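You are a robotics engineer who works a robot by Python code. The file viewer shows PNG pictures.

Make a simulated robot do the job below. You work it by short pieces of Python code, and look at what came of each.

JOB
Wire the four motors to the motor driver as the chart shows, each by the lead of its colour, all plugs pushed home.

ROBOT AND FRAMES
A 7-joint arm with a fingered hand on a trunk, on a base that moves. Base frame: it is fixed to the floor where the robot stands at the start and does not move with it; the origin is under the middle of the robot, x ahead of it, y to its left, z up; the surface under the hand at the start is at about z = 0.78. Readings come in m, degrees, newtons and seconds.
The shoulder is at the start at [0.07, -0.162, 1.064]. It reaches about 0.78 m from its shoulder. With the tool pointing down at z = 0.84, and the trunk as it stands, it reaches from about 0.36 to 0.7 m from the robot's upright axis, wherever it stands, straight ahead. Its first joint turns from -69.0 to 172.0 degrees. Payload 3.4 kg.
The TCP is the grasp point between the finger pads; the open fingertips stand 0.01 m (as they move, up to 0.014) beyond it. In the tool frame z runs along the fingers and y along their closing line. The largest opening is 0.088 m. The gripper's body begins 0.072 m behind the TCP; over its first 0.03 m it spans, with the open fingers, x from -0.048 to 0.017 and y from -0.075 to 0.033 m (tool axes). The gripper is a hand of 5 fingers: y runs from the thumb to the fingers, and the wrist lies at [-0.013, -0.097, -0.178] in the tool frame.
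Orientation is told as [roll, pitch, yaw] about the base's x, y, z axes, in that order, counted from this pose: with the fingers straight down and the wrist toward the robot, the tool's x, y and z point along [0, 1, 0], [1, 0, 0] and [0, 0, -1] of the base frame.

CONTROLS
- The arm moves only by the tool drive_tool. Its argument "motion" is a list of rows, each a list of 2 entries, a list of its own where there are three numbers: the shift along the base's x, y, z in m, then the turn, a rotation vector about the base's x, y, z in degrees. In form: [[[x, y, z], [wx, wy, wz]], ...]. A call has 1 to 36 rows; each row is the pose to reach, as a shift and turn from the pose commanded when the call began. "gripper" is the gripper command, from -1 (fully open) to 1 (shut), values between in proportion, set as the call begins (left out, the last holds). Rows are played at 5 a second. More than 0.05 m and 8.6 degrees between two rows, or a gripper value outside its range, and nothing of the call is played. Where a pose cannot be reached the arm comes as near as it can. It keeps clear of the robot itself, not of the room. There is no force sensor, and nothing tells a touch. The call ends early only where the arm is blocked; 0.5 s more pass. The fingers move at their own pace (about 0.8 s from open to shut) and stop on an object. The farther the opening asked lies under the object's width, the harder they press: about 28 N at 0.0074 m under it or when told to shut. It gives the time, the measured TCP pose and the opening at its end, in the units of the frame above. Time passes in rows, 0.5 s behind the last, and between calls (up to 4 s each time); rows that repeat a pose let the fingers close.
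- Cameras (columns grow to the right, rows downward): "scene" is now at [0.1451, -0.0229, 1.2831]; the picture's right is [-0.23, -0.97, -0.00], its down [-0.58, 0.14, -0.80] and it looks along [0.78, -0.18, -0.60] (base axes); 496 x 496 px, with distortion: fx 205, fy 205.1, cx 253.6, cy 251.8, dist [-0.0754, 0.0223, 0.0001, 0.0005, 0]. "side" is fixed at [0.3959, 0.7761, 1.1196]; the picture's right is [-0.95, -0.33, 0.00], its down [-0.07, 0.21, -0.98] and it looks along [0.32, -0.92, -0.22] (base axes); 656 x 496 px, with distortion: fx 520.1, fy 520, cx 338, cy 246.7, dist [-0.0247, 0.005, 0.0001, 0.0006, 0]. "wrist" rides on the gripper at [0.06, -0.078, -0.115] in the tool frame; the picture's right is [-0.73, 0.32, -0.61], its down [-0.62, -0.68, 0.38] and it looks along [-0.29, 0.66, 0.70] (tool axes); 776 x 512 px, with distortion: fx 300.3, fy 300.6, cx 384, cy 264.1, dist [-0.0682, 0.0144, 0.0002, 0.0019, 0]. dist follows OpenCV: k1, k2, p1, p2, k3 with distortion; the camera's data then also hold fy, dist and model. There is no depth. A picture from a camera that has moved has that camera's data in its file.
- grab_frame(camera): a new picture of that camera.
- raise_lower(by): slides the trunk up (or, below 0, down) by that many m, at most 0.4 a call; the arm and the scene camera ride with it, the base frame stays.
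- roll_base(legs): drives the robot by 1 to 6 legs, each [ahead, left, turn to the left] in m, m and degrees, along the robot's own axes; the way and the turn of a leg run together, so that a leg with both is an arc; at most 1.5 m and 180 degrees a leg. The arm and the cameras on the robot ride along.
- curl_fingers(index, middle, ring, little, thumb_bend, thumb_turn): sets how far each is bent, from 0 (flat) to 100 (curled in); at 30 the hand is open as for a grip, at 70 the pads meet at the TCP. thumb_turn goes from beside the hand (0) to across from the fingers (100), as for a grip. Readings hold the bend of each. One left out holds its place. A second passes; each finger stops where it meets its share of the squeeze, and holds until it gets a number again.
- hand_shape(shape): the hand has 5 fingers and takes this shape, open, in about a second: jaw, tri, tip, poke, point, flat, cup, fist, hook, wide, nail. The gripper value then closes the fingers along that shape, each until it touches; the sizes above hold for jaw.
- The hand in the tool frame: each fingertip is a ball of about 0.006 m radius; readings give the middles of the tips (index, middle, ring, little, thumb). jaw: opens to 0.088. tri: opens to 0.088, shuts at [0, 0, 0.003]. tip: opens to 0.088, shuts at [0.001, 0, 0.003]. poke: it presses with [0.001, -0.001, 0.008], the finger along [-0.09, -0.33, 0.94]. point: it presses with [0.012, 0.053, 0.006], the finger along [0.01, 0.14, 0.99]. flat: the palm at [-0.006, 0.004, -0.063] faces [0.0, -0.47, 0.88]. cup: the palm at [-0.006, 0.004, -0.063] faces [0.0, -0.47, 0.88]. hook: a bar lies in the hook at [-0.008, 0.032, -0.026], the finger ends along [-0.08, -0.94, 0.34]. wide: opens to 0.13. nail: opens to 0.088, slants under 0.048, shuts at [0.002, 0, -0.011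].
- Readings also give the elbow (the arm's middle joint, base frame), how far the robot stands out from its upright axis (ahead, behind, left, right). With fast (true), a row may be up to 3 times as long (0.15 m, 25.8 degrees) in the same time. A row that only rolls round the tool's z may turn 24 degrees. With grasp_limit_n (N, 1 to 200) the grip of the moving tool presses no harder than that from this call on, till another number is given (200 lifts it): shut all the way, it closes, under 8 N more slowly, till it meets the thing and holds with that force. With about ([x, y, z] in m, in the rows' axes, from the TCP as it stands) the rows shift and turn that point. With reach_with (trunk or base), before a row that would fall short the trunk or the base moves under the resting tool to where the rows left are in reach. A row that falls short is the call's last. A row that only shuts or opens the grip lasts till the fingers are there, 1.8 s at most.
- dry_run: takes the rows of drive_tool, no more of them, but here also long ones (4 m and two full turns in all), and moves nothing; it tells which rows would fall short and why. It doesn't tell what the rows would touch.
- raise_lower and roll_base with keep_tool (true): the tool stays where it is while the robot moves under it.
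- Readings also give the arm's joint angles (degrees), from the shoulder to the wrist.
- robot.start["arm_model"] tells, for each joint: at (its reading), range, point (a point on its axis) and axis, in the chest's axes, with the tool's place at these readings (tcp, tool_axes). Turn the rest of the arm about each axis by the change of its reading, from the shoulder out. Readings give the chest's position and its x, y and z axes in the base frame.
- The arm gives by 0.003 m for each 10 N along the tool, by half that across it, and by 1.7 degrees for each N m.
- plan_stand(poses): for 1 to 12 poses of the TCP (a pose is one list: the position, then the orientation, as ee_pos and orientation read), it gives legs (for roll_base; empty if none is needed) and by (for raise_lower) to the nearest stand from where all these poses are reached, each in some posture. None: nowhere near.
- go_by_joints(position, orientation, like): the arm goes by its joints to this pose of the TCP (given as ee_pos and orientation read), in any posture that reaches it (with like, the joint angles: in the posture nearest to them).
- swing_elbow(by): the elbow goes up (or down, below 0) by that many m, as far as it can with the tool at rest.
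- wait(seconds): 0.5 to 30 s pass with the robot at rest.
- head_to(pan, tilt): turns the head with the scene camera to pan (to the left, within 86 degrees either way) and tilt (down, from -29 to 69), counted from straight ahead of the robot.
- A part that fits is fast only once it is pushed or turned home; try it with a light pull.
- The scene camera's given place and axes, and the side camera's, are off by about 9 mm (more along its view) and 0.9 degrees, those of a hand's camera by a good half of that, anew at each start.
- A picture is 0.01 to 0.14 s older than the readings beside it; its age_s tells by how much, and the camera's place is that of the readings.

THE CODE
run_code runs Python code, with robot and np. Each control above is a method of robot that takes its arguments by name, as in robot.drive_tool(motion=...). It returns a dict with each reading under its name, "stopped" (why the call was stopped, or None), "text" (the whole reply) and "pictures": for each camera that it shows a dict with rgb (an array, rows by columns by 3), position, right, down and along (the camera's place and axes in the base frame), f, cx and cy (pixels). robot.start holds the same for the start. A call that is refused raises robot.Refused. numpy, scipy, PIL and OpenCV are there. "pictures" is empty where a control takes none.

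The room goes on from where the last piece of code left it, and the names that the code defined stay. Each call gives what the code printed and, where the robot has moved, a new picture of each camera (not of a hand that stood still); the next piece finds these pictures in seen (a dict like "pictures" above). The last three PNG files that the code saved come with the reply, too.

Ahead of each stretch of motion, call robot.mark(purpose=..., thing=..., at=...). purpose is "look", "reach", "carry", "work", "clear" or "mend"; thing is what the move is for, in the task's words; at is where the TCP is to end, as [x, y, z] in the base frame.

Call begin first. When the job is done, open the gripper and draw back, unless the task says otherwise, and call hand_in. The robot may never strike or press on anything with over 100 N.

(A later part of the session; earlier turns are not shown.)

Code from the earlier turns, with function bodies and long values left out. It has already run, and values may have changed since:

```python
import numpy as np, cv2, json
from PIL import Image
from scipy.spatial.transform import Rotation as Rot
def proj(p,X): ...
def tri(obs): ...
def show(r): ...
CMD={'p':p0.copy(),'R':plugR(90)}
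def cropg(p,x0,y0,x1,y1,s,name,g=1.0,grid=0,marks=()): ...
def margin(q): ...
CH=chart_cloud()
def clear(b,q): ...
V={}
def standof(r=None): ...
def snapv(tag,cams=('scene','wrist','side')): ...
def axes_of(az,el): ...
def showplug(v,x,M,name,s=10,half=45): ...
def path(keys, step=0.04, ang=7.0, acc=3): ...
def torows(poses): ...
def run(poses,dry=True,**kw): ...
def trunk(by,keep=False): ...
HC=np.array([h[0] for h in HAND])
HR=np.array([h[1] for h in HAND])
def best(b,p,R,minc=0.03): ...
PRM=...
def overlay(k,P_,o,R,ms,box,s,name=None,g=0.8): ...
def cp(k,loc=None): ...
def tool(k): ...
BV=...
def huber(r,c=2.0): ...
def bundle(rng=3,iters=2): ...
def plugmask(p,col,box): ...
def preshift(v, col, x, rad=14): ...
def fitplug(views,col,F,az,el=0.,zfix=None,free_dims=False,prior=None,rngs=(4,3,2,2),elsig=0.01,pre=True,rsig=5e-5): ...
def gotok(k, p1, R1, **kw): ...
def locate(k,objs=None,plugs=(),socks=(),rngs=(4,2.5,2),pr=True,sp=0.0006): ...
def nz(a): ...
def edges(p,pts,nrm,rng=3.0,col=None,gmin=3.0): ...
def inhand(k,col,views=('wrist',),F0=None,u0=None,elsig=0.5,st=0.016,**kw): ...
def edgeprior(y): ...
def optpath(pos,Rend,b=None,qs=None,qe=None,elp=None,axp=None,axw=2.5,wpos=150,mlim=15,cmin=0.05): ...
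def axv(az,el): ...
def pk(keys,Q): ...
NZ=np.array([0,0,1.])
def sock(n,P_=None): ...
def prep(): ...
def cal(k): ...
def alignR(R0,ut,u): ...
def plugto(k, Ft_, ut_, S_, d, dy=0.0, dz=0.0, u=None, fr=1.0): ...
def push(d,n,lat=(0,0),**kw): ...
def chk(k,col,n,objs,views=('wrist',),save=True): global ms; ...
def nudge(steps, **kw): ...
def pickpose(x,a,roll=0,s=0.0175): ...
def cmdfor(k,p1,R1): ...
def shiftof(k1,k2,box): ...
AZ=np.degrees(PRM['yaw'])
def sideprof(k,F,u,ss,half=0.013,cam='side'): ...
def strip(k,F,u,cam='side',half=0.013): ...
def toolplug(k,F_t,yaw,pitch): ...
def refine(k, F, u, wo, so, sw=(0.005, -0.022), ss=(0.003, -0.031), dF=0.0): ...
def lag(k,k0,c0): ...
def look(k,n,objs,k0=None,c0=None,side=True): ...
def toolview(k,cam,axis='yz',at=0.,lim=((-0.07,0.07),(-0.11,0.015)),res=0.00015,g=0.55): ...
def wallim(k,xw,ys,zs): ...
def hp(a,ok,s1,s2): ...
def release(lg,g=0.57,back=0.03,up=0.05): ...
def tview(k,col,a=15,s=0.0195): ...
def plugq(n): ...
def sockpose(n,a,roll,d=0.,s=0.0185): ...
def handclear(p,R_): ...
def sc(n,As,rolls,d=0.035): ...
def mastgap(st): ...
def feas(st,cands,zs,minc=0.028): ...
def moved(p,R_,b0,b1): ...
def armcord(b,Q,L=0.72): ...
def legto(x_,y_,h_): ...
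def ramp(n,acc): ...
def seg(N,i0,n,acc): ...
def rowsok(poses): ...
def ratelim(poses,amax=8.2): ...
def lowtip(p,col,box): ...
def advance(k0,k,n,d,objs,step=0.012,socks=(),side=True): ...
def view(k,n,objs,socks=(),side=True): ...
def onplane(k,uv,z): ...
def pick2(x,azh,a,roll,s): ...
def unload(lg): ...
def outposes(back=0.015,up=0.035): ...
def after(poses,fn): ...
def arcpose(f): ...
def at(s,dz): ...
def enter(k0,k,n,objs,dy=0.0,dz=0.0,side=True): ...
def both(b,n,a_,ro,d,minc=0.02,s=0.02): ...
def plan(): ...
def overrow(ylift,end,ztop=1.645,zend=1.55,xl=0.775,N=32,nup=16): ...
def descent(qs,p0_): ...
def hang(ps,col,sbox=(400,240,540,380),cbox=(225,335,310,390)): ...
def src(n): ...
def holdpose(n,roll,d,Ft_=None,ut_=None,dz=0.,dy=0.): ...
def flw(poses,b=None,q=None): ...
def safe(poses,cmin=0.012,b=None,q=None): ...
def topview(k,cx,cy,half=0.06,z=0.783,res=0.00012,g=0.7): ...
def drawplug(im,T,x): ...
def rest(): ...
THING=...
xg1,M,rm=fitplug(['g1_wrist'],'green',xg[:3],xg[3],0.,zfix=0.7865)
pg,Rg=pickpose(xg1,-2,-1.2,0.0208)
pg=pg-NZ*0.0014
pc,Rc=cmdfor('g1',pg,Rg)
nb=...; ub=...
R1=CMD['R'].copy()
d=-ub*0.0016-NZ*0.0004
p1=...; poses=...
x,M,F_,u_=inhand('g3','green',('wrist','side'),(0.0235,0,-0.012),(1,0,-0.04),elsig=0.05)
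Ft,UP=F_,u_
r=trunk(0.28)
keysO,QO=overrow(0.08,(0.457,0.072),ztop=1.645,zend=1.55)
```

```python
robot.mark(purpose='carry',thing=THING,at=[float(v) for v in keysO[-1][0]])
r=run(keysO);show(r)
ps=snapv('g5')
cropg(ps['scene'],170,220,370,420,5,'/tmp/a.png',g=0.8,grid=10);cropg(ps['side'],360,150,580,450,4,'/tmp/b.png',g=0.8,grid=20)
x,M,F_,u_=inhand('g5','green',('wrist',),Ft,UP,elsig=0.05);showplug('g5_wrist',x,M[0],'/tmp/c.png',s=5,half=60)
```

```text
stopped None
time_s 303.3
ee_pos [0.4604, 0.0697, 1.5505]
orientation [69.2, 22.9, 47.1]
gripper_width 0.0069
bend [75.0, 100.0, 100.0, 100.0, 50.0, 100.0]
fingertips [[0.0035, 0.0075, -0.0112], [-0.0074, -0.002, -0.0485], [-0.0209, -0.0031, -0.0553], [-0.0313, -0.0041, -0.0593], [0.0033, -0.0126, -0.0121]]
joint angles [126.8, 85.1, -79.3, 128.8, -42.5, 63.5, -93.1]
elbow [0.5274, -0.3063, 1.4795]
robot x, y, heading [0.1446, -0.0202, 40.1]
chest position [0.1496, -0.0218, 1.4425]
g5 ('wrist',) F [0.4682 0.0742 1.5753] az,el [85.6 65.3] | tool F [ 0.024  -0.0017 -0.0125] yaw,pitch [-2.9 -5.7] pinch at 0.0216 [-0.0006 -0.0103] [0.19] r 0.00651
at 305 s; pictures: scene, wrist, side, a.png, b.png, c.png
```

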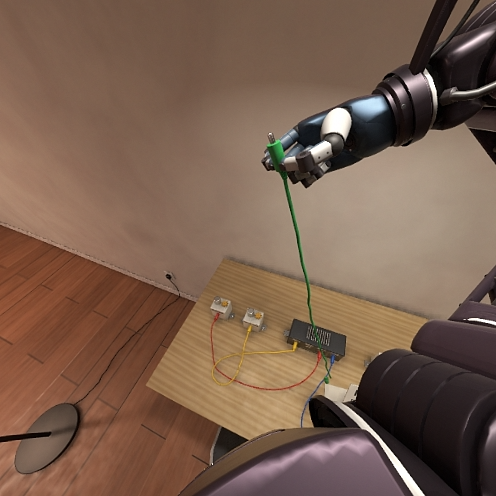

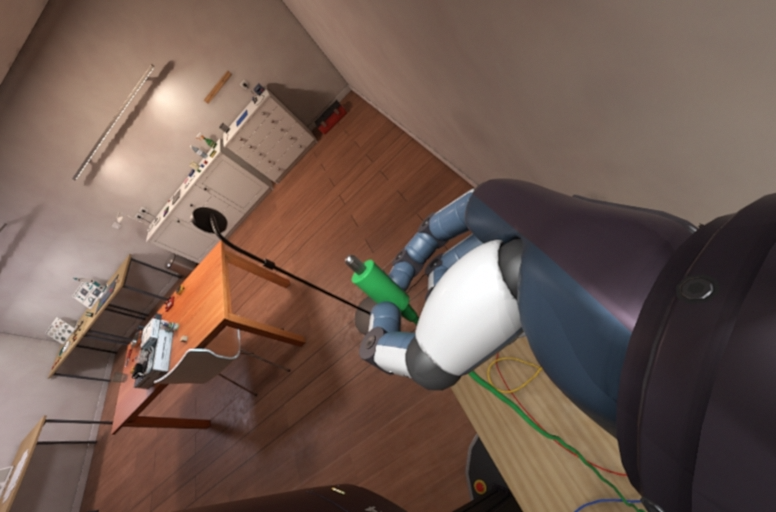

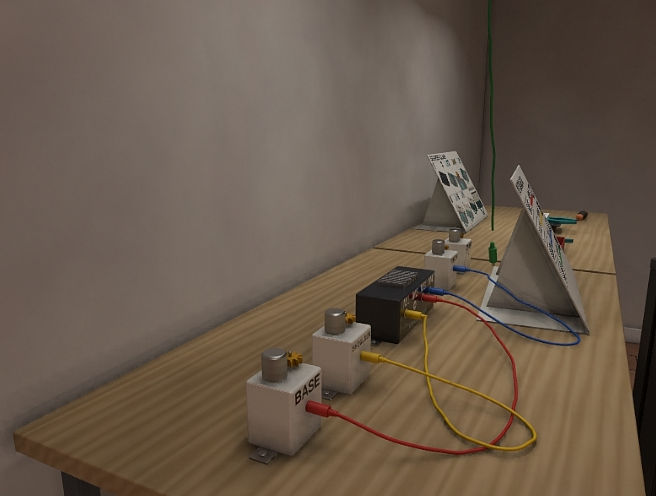

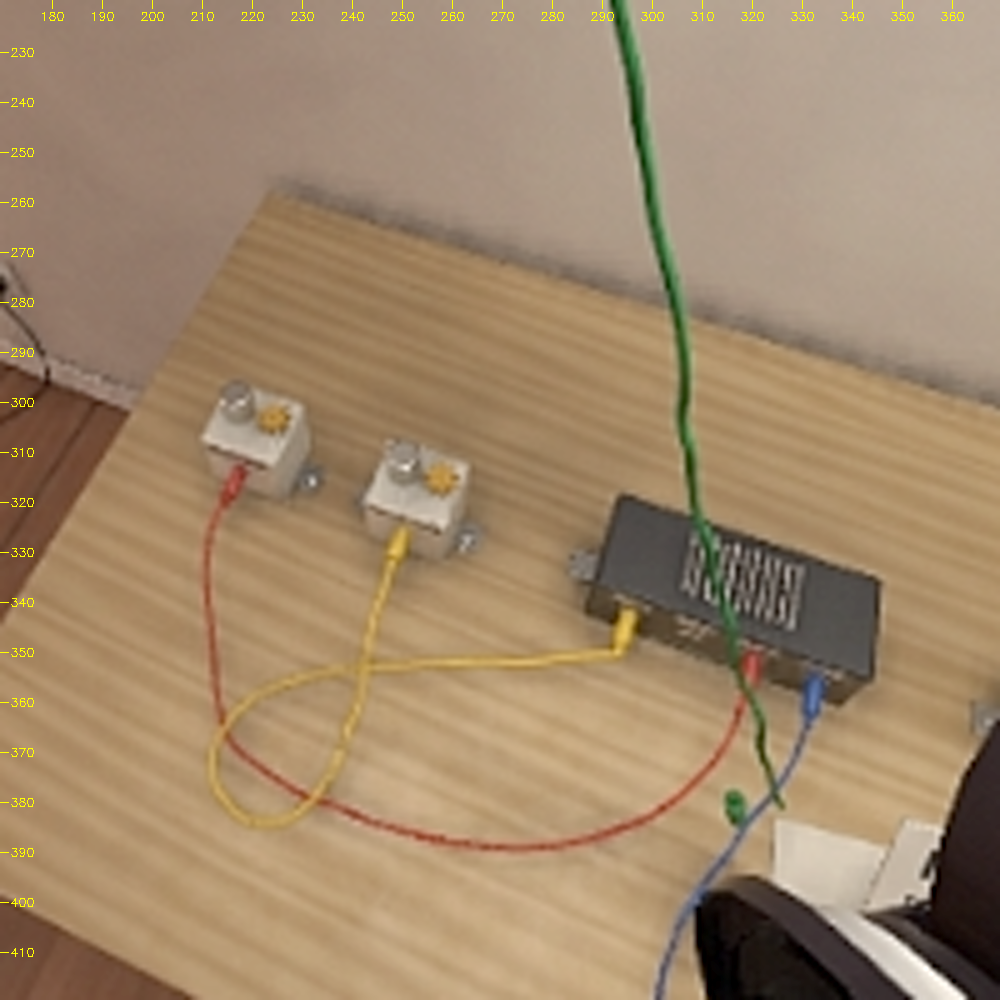

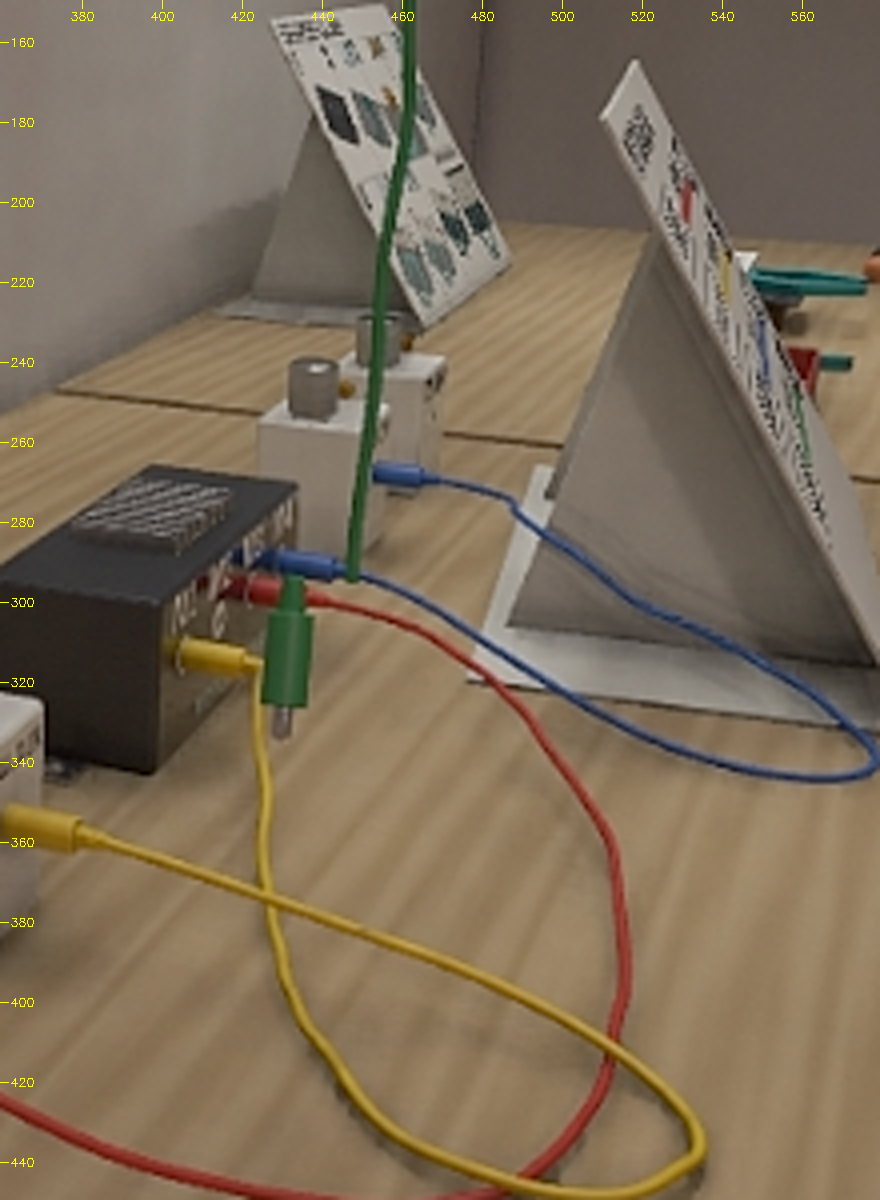

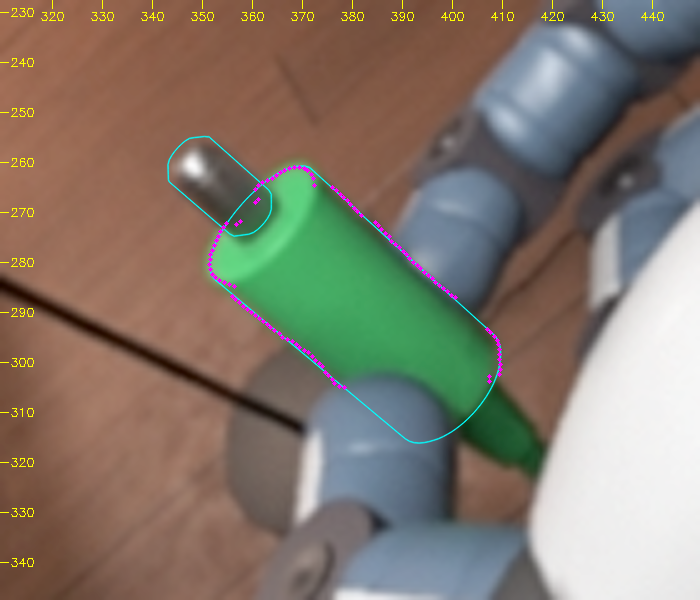

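```python
Ft,UP=F_,u_
L=[];import time
for i in range(6):
    r_=robot.grab_frame(camera='side');p=r_['pictures']['side'];print(r_.get('time_s'),p.get('age_s'));L.append(cropg(p,380,140,540,420,2,None,g=0.8))
Image.fromarray(np.vstack([np.hstack(L[:3]),np.hstack(L[3:])])).save('/tmp/a.png')
```

```text
None 0.1
None 0.068
None 0.062
None 0.073
None 0.071
None 0.068
at 313 s; pictures: a.png
```

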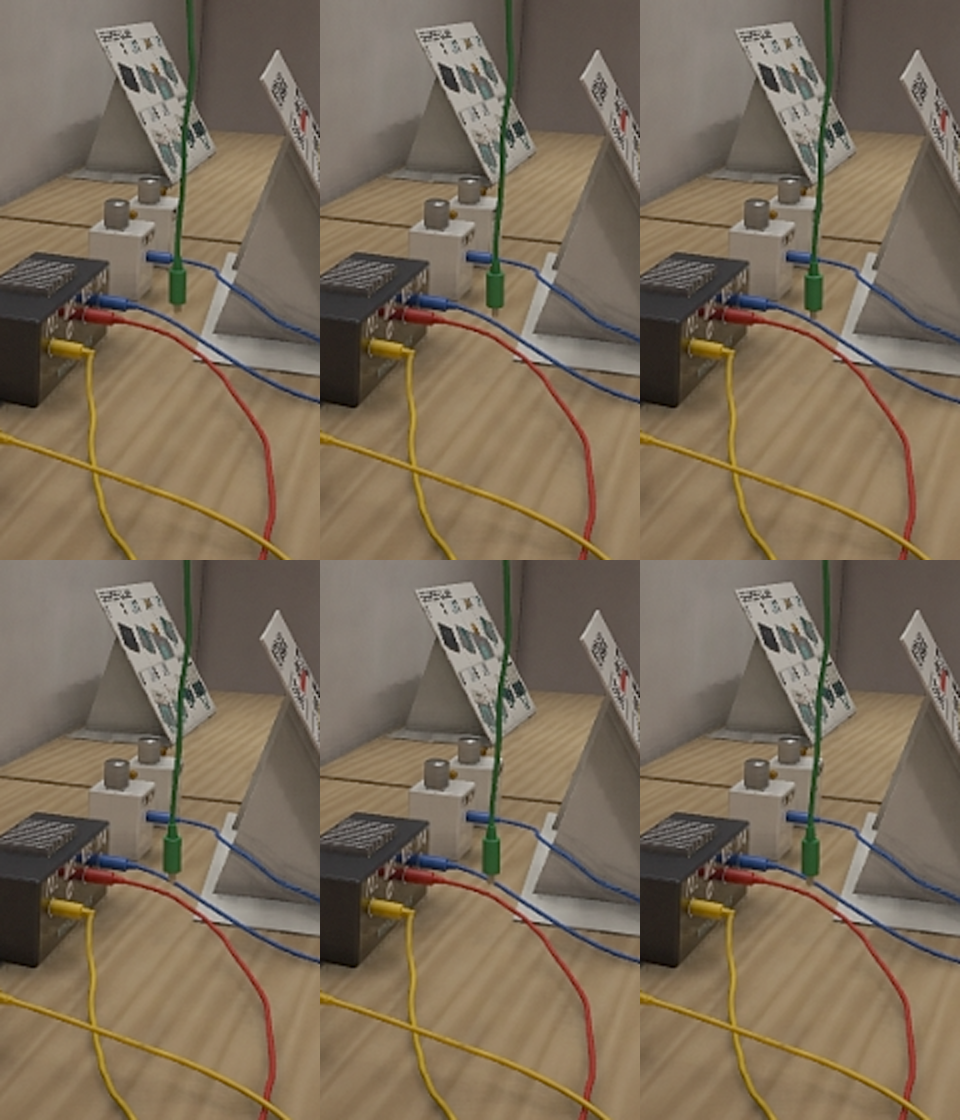

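```python
XS=[]
for i in range(14):
    ps={c:robot.grab_frame(camera=c)['pictures'][c] for c in ('side','scene')}
    a=lowtip(ps['side'],'green',(420,240,540,380));b_=lowtip(ps['scene'],'green',(240,345,325,400));X,e=tri([(cal(ps['side']),a),(cal(ps['scene']),b_-[0,1.5])]);XS.append(X)
print(np.array(XS).round(3))
```

```text
[[0.469 0.028 0.892]
 [0.469 0.028 0.892]
 [0.469 0.028 0.892]
 [0.469 0.028 0.892]
 [0.469 0.028 0.892]
 [0.469 0.028 0.892]
 [0.469 0.028 0.892]
 [0.469 0.028 0.892]
 [0.469 0.028 0.892]
 [0.469 0.028 0.892]
 [0.469 0.028 0.892]
 [0.469 0.028 0.892]
 [0.469 0.028 0.892]
 [0.469 0.028 0.892]]
at 314 s; pictures: none, as the robot has not moved
```

```python
b=standof()
for xy in ((0.47,0.03),(0.45,-0.02)):
  for az_ in (60,75,85,95,105):
    xx=np.r_[xy,0.7865,np.radians(az_)]
    print(xy,az_,[[(lambda w:None if w is None else round(w[0]))(best((*b[:3],cz),*pickpose(xx,a_,ro,0.02))) for a_,ro in ((0,0),(-5,0),(-5,5))] for cz in (1.38,1.445)])
# rib 2 back edge from two wrist views
c7=cal('w7_wrist');c3=cal('v3_wrist');c2=cal('v2_wrist')
cropg(V['w7_wrist'],460,0,740,200,4,'/tmp/a.png',g=0.7,grid=20,marks=[tuple(proj(c7,P)) for P in CH[-22:]]);
cropg(V['v3_wrist'],390,90,740,260,3.5,'/tmp/b.png',g=0.6,grid=20,marks=[tuple(proj(c3,P)) for P in CH[-22:]]);
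print(CH[-22],CH[-1],HC.round(3).tolist(),HR)
```

```text
(0.47, 0.03) 60 [[3, 4, 7], [11, 12, 15]]
(0.47, 0.03) 75 [[2, 2, 6], [5, 9, 9]]
(0.47, 0.03) 85 [[None, 2, 4], [0, 5, 4]]
(0.47, 0.03) 95 [[None, None, None], [None, None, None]]
(0.47, 0.03) 105 [[None, None, None], [None, None, None]]
(0.45, -0.02) 60 [[0, 2, 5], [9, 9, 12]]
(0.45, -0.02) 75 [[None, None, 4], [1, 5, 5]]
(0.45, -0.02) 85 [[None, None, None], [None, None, None]]
(0.45, -0.02) 95 [[None, None, None], [None, None, None]]
(0.45, -0.02) 105 [[None, None, None], [None, None, None]]
[ 0.4382 -0.52    0.78  ] [ 0.3762 -0.52    0.975 ] [[-0.013, -0.063, -0.134], [-0.013, -0.045, -0.11], [-0.005, -0.01, -0.085], [-0.025, -0.01, -0.085], [0.0, 0.02, -0.06], [-0.032, 0.015, -0.06], [-0.035, 0.025, -0.03], [-0.036, 0.02, -0.01], [0.003, 0.022, -0.03], [0.0, -0.03, -0.06], [0.0, -0.025, -0.03], [0.064, -0.086, -0.125]] [0.045 0.04  0.022 0.022 0.018 0.018 0.012 0.01  0.012 0.018 0.012 0.024]
at 314 s; pictures: a.png, b.png
```

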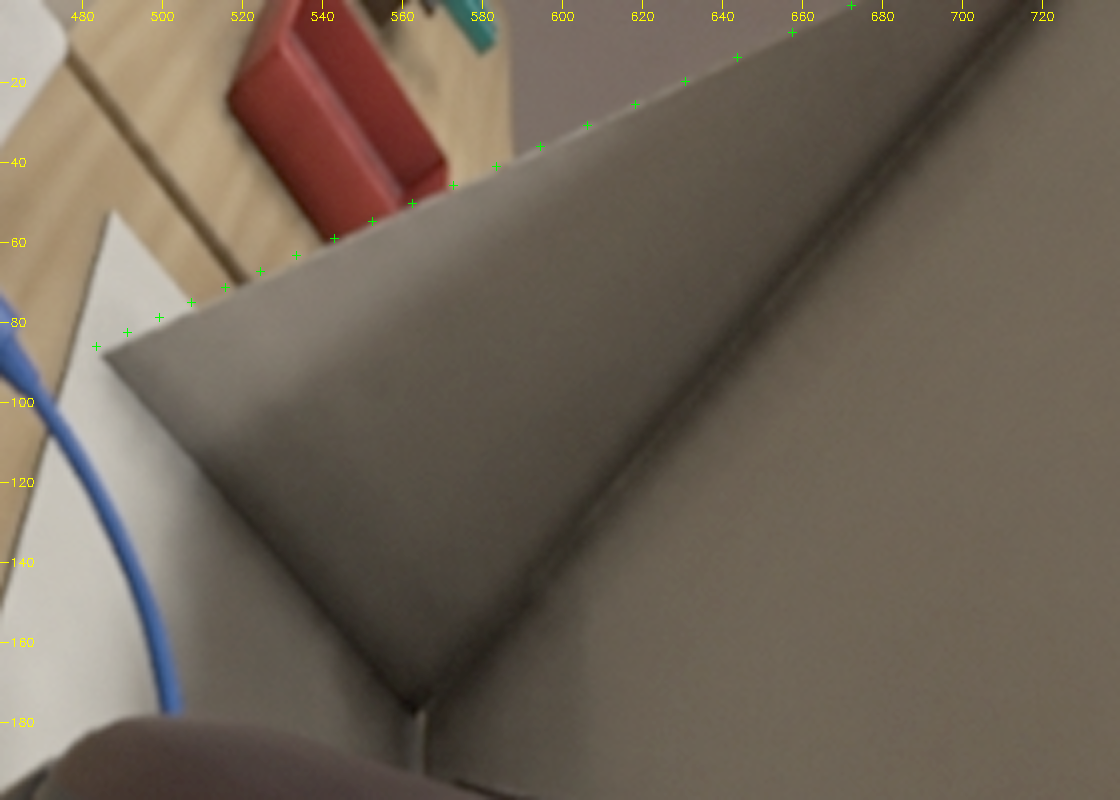

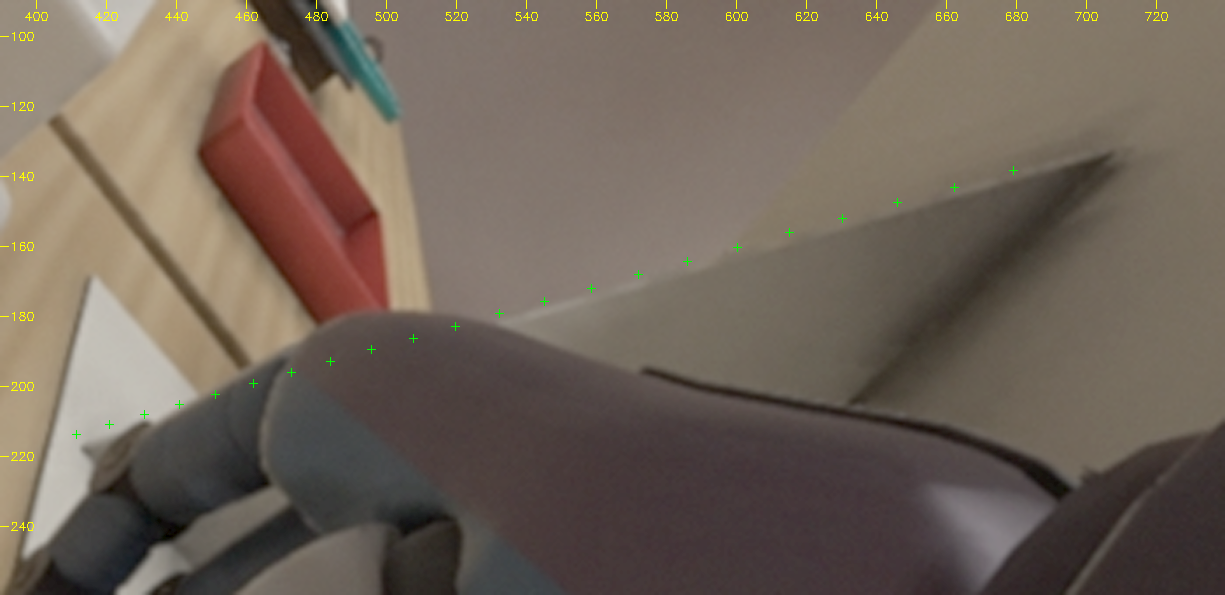

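```python
b=standof();DZ=0.085;b2=(*b[:3],b[3]-DZ);p0_=CMD['p']-NZ*DZ;print(b2,p0_)
for ro in (-15,-10,-5,0):
    print(ro,[(lambda v:None if v is None else (round(v[0]),v[1].round(0).tolist(),round(v[3],3)))(best(b2,*holdpose('CL',ro,d),0.0)) for d in (0.014,0.0)],round(handclear(*holdpose('CL',ro,0.014)),3))
pV,RV=holdpose('CL',-3,0.006,dz=0.085,dy=0.05);print(pV)
pos=np.array([(0.447,0.052,1.443),(0.43,0.017,1.412),(0.415,-0.025,1.365),(0.42,-0.08,1.30),(0.455,-0.145,1.24),(0.495,-0.215,1.185),(0.52,-0.29,1.125),(0.522,-0.365,1.055),(0.51,-0.43,0.98),pV])
els=np.array([63,61,58,54,48,40,30,20,8,0]);azs=np.array([85,75,60,40,20,0,-10,-15,-12,AZ])
qe=best(b2,pV,RV,0.0)[1]
KG,QG=optpath(pos,RV,b=b2,qe=qe,elp=els,axp=axv(azs,els),axw=3,wpos=400,cmin=0.045);pk(KG,QG);print([clear(b2,q)[0] for q in QG],[round(margin(q)) for q in QG])
```

```text
(0.1496, -0.0218, 40.1, 1.3575) [0.457 0.072 1.465]
-15 [(41, [0.0, 68.0, -101.0, 59.0, -119.0, 40.0, -9.0], np.float64(0.022)), (42, [2.0, 67.0, -102.0, 56.0, -115.0, 39.0, -13.0], np.float64(0.032))] 0.009
-10 [(46, [-2.0, 70.0, -99.0, 60.0, -118.0, 34.0, -11.0], np.float64(0.02)), (47, [-0.0, 69.0, -100.0, 57.0, -114.0, 33.0, -16.0], np.float64(0.031))] 0.009
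-5 [(48, [-6.0, 71.0, -96.0, 60.0, -116.0, 27.0, -14.0], np.float64(0.02)), (52, [-8.0, 71.0, -89.0, 57.0, -112.0, 29.0, -22.0], np.float64(0.029))] 0.009
0 [(53, [-9.0, 72.0, -94.0, 59.0, -111.0, 21.0, -21.0], np.float64(0.02)), (54, [-12.0, 71.0, -87.0, 56.0, -105.0, 23.0, -30.0], np.float64(0.029))] 0.009
[ 0.4811 -0.4756  0.9002]
[0.447 0.052 1.443] [ 114.   89.  -78.  128.  -28.   63. -111.] az,el [80. 66.]
[0.43  0.017 1.412] [ 101.   97.  -77.  131.  -15.   66. -128.] az,el [69. 65.]
[ 0.416 -0.025  1.365] [  86.  111.  -79.  136.  -11.   70. -141.] az,el [55. 59.]
[ 0.422 -0.079  1.3  ] [  70.  128.  -85.  135.  -17.   72. -147.] az,el [48. 44.]
[ 0.456 -0.144  1.239] [  58.  136.  -87.  128.  -28.   70. -141.] az,el [41. 26.]
[ 0.495 -0.215  1.184] [  52.  136.  -89.  119.  -42.   65. -123.] az,el [29.  8.]
[ 0.52  -0.29   1.125] [ 47. 133. -93. 114. -59.  58. -96.] az,el [10. -4.]
[ 0.522 -0.365  1.055] [  40.  124. -100.  109.  -79.   50.  -66.] az,el [-6. -7.]
[ 0.51 -0.43  0.98] [  32.  109. -108.  102. -103.   43.  -35.] az,el [-12.  -4.]
[ 0.481 -0.476  0.9  ] [  23.   91. -118.   92. -128.   37.   -4.] az,el [-6.  0.]
[0.262, 0.256, 0.262, 0.214, 0.158, 0.129, 0.1, 0.065, 0.054, 0.036] [16, 13, 8, 9, 11, 11, 14, 23, 38, 29]
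at 314 s; pictures: none, as the robot has not moved
```

```python
robot.mark(purpose='carry',thing=THING,at=[float(v) for v in holdpose('CL',-5,0)[0]])
r=trunk(-DZ);print(r['ee_pos'],r['chest position'])
ps=snapv('g6');X=hang(ps,'green',(420,300,540,400),(240,335,325,395))
poses=path(KG[:5],step=0.025,ang=6.5,acc=3);print(len(poses),rowsok(poses))
if abs(X[0]-0.47)<0.025 and abs(X[1]-0.035)<0.03 and safe(poses):
    r=run(poses);show(r)
    ps=snapv('g7')
    cropg(ps['scene'],190,280,400,440,5,'/tmp/a.png',g=0.8,grid=10);cropg(ps['side'],380,180,600,450,4,'/tmp/b.png',g=0.8,grid=20)
```

```text
[0.4603, 0.0698, 1.4656] [0.1486, -0.0207, 1.36]
[459. 355.] [268. 357.] [0.4691 0.0386 0.803 ] [0.0072, 0.0072]
17 (np.float64(0.02515421800287447), np.float64(6.5434514034264115))
chart clearance (0.158, 'hand') 16 end q [  83.  136.  -93.  127.  -39.   81. -124.] min margin 0 err 0.03
stopped None
time_s 321.6
ee_pos [0.4588, -0.1473, 1.2398]
orientation [74.7, 66.6, 30.8]
gripper_width 0.0077
bend [75.0, 100.0, 100.0, 100.0, 50.0, 100.0]
fingertips [[0.0038, 0.0085, -0.0108], [-0.0074, -0.002, -0.0485], [-0.0209, -0.0031, -0.0553], [-0.0313, -0.0041, -0.0593], [0.0028, -0.0109, -0.0118]]
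joint angles [61.4, 135.2, -87.2, 126.6, -29.6, 71.6, -138.6]
elbow [0.3253, -0.3923, 1.453]
robot x, y, heading [0.1446, -0.0202, 40.1]
chest position [0.1483, -0.0212, 1.3575]
at 323 s; pictures: scene, wrist, side, a.png, b.png
```

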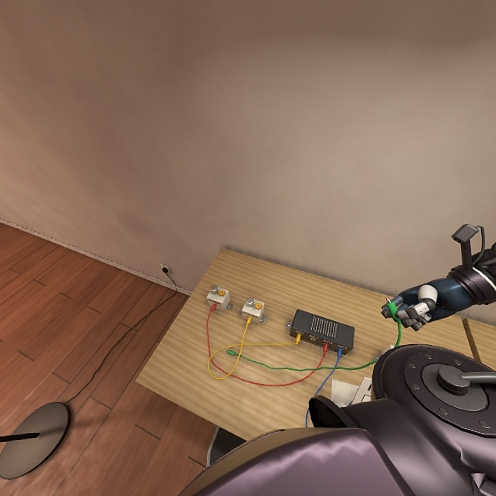

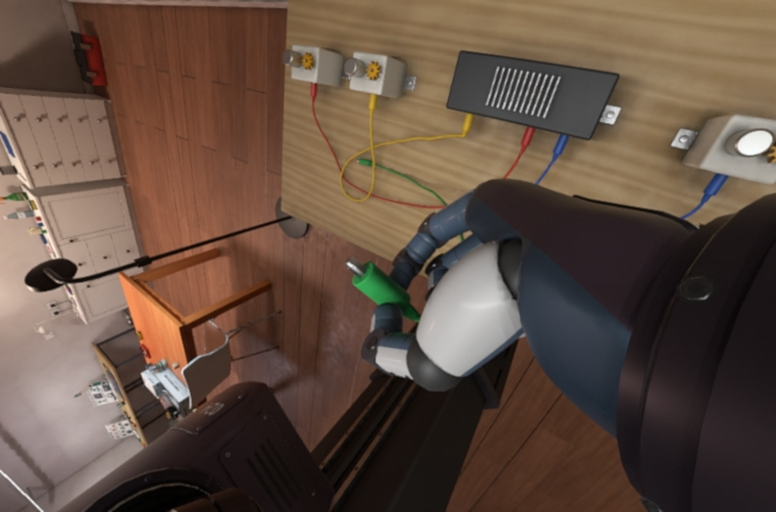

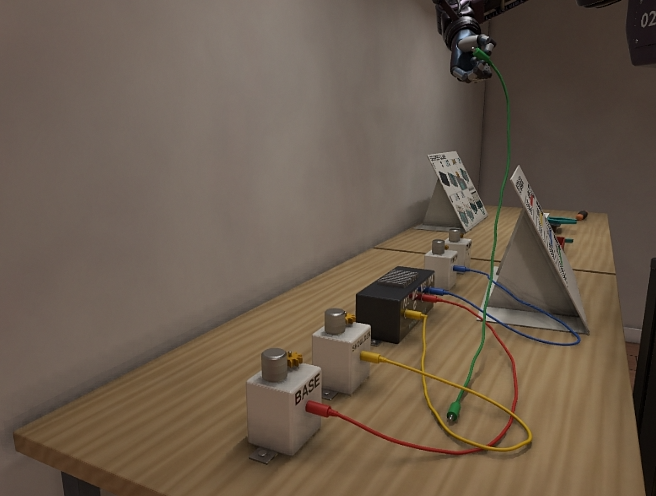

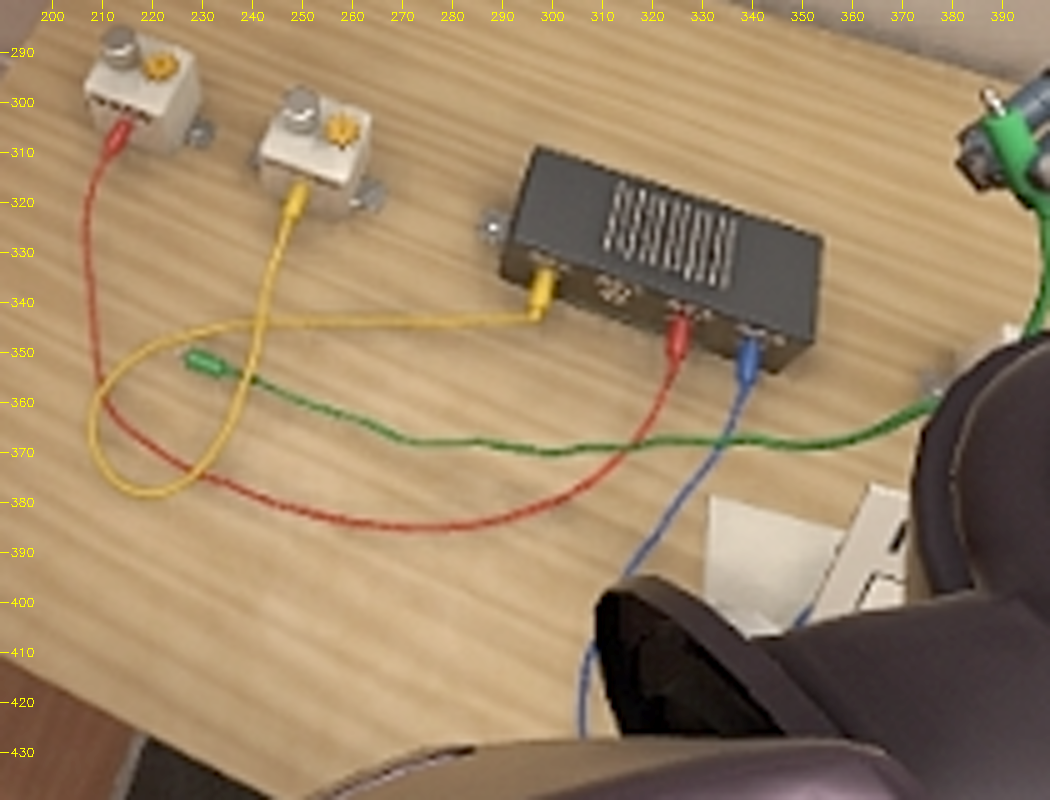

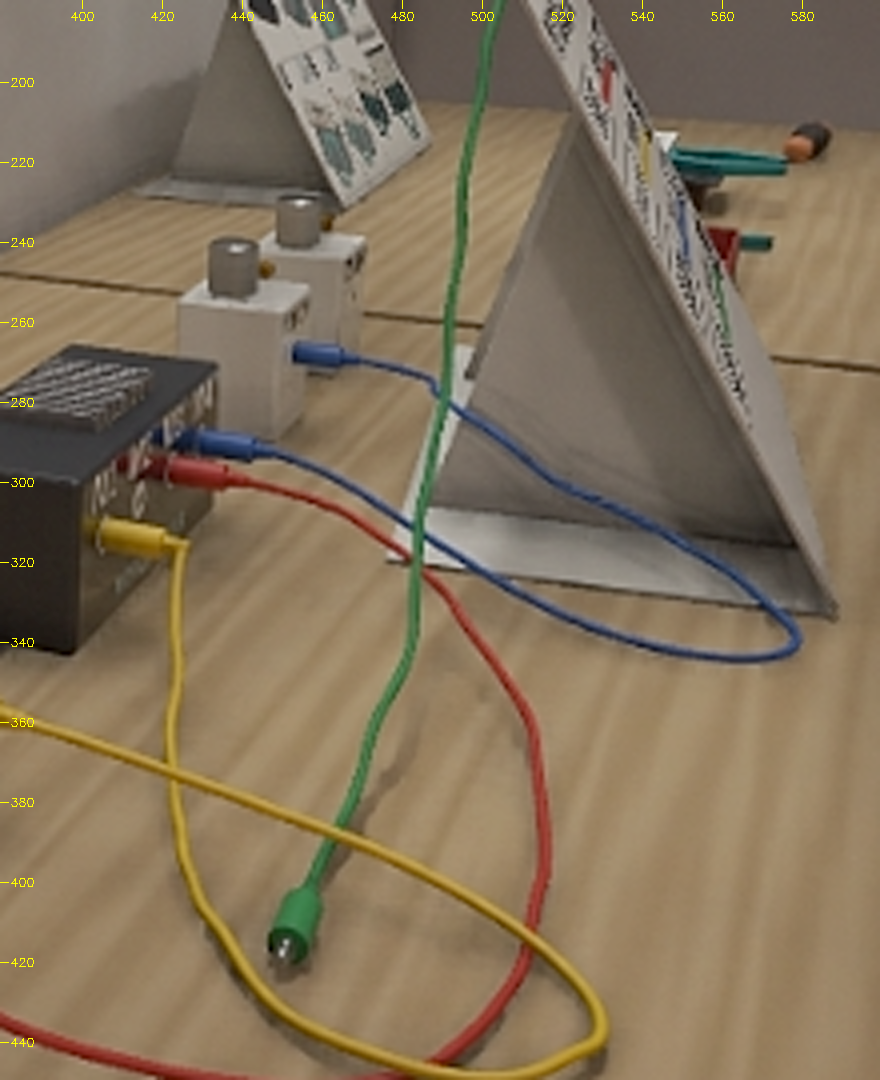

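```python
b=standof()
KG2,QG2=optpath(pos[5:],RV,b=b,qe=qe,elp=els[5:],axp=axv(azs[5:],els[5:]),axw=3,wpos=400,cmin=0.045);pk(KG2,QG2)
poses=path(KG2,step=0.032,ang=7.0,acc=3);print(len(poses),rowsok(poses))
if safe(poses,0.025):
    robot.mark(purpose='carry',thing=THING,at=[float(v) for v in holdpose('CL',-5,0)[0]])
    r=run(poses);show(r);print(clear(standof(),np.array(r['joint angles'])))
    F,u=view('g8','CL',('EL','CL'))
    cropg(V['g8_side'],380,100,600,450,3.5,'/tmp/b.png',g=0.8,grid=20)
```

```text
[ 0.496 -0.214  1.184] [  54.  136.  -88.  120.  -45.   67. -114.] az,el [26.  5.]
[ 0.52  -0.29   1.125] [ 48. 133. -92. 116. -63.  59. -87.] az,el [ 6. -6.]
[ 0.522 -0.365  1.055] [ 40. 124. -99. 110. -83.  52. -59.] az,el [-9. -7.]
[ 0.51 -0.43  0.98] [  32.  109. -108.  102. -105.   44.  -32.] az,el [-13.  -3.]
[ 0.481 -0.476  0.9  ] [  23.   91. -117.   91. -128.   37.   -4.] az,el [-6.  0.]
22 (np.float64(0.031378829066755896), np.float64(6.823830562294786))
chart clearance (0.036, 'hand') 21 end q [ -11.   91.  -84.   91. -128.   37.   -3.] min margin 10 err 0.04
stopped None
time_s 327.9
ee_pos [0.4841, -0.4781, 0.9011]
orientation [-5.6, -3.2, -99.4]
gripper_width 0.0073
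bend [74.0, 100.0, 100.0, 100.0, 50.0, 100.0]
fingertips [[0.0038, 0.0085, -0.0108], [-0.0074, -0.002, -0.0485], [-0.0209, -0.0031, -0.0553], [-0.0313, -0.0041, -0.0593], [0.0036, -0.0104, -0.0115]]
joint angles [-15.0, 90.9, -79.4, 90.7, -126.7, 36.9, -4.6]
elbow [0.4992, -0.3368, 1.3303]
robot x, y, heading [0.1446, -0.0201, 40.1]
chest position [0.1487, -0.0222, 1.359]
(0.041, 'hand')
locate g8_wrist [ 0.84  0.04 -0.6 ] [-0.12  0.07  0.09] sd [0.16 0.17 0.17] n 199 med 0.55
rel [-2.5 47.6 85. ] az,el [-6.4 -0.1]
at 328 s; pictures: scene, wrist, side, a.png, b.png
```

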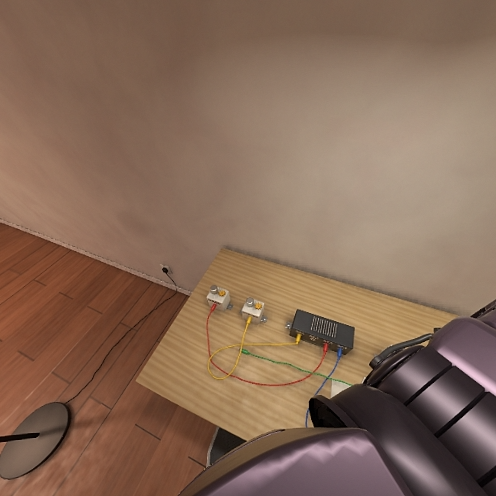

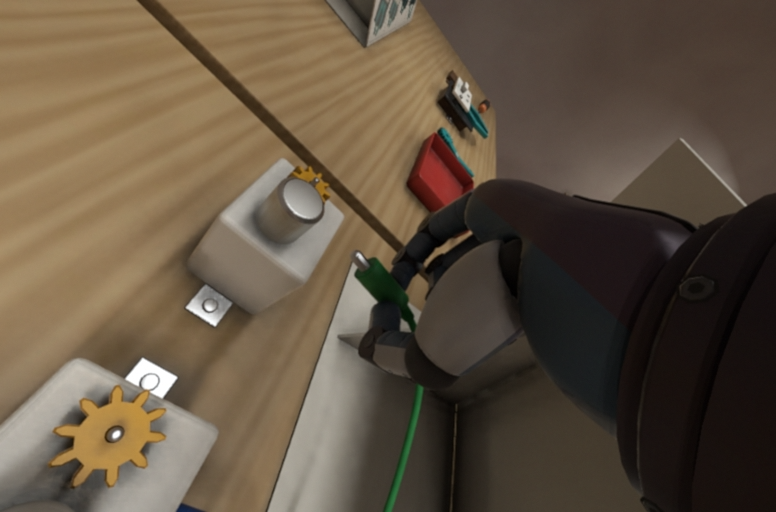

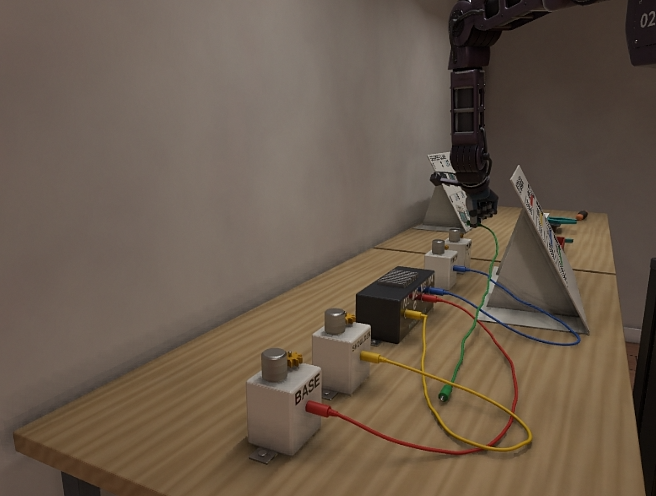

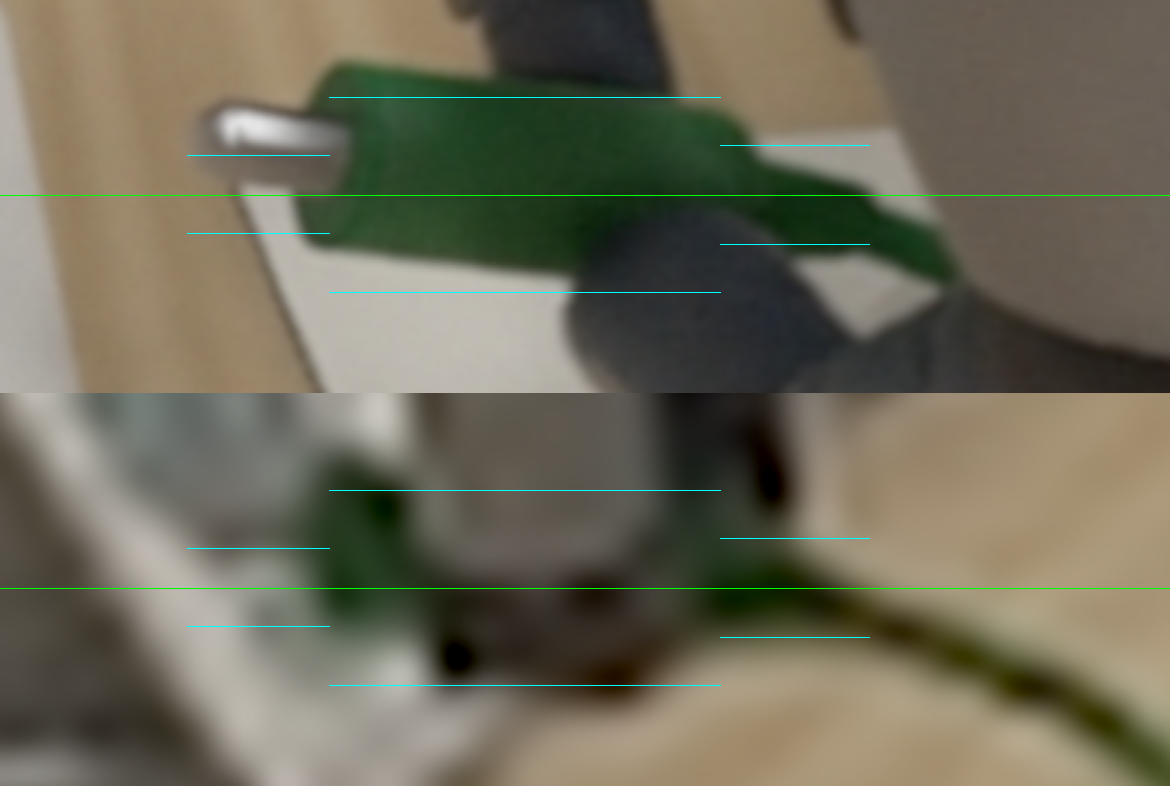

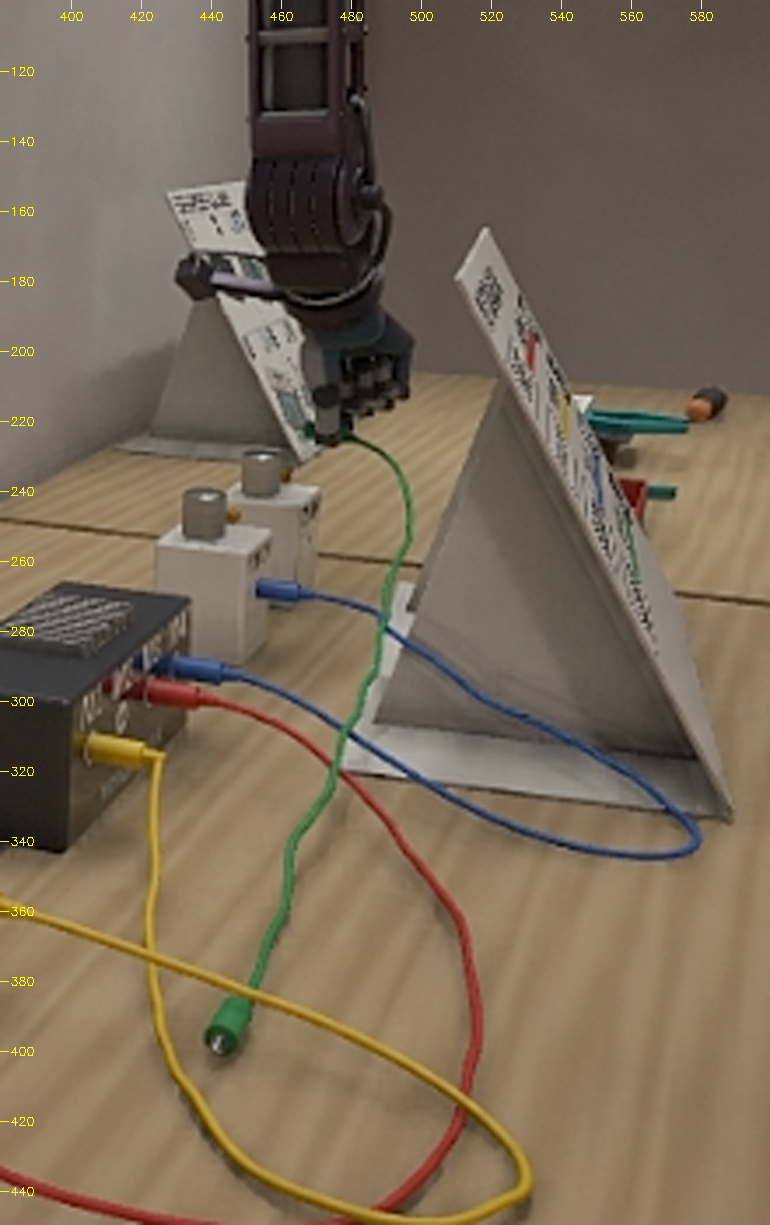

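```python
F,u,Ft,UP=refine('g8',F,u,(3.3,-0.2),(2.9,-0.1));print(Ft)
old={n:sock(n).copy() for n in ['EL','CL','M4','M2']}
BV['g8_wrist']=();BV['w1_wrist']=()
st,sd=bundle(3,2);print({k:st[k] for k in ('v2_wrist','g8_wrist','w1_wrist')})
for n in old: print(n,sock(n),((sock(n)-old[n])*1000).round(2))
ms=locate('g8',('EL','CL'));overlay('g8_wrist',PRM,*cp('g8_wrist'),ms,(0,130,400,512),2.8,'/tmp/a.png')
A=toolview('g5','scene','xz',0.03,lim=((-0.065,0.045),(-0.10,0.005)),res=0.00014);B=toolview('w7','side','xz',0.0,lim=((-0.065,0.045),(-0.10,0.005)),res=0.00014)
Image.fromarray(np.hstack([A,B])).save('/tmp/b.png')
```

```text
az,el [-12.7   3.9] yaw,pitch [ 3.7 -9.3] pinch 0.0216 [-0.0016 -0.0113]
[ 0.0238 -0.0002 -0.0148]
{'v2_wrist': (328, 0.44), 'g8_wrist': (202, 0.44), 'w1_wrist': (295, 0.43)}
EL [ 0.5233 -0.3774  0.8253] [-0.31  0.22  0.11]
CL [ 0.5063 -0.5268  0.8253] [-0.22  1.06  0.11]
M4 [ 0.5454 -0.1907  0.8254] [-0.21  0.12  0.13]
M2 [ 0.5563 -0.0951  0.8254] [-0.13  0.11  0.13]
locate g8_wrist [ 0.58  0.24 -0.67] [-0.1   0.1   0.07] sd [0.16 0.16 0.16] n 202 med 0.37
g5 view dir in tool [-0.3055  0.8406 -0.4473]
w7 view dir in tool [0.2653 0.9522 0.1516]
at 328 s; pictures: a.png, b.png
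```

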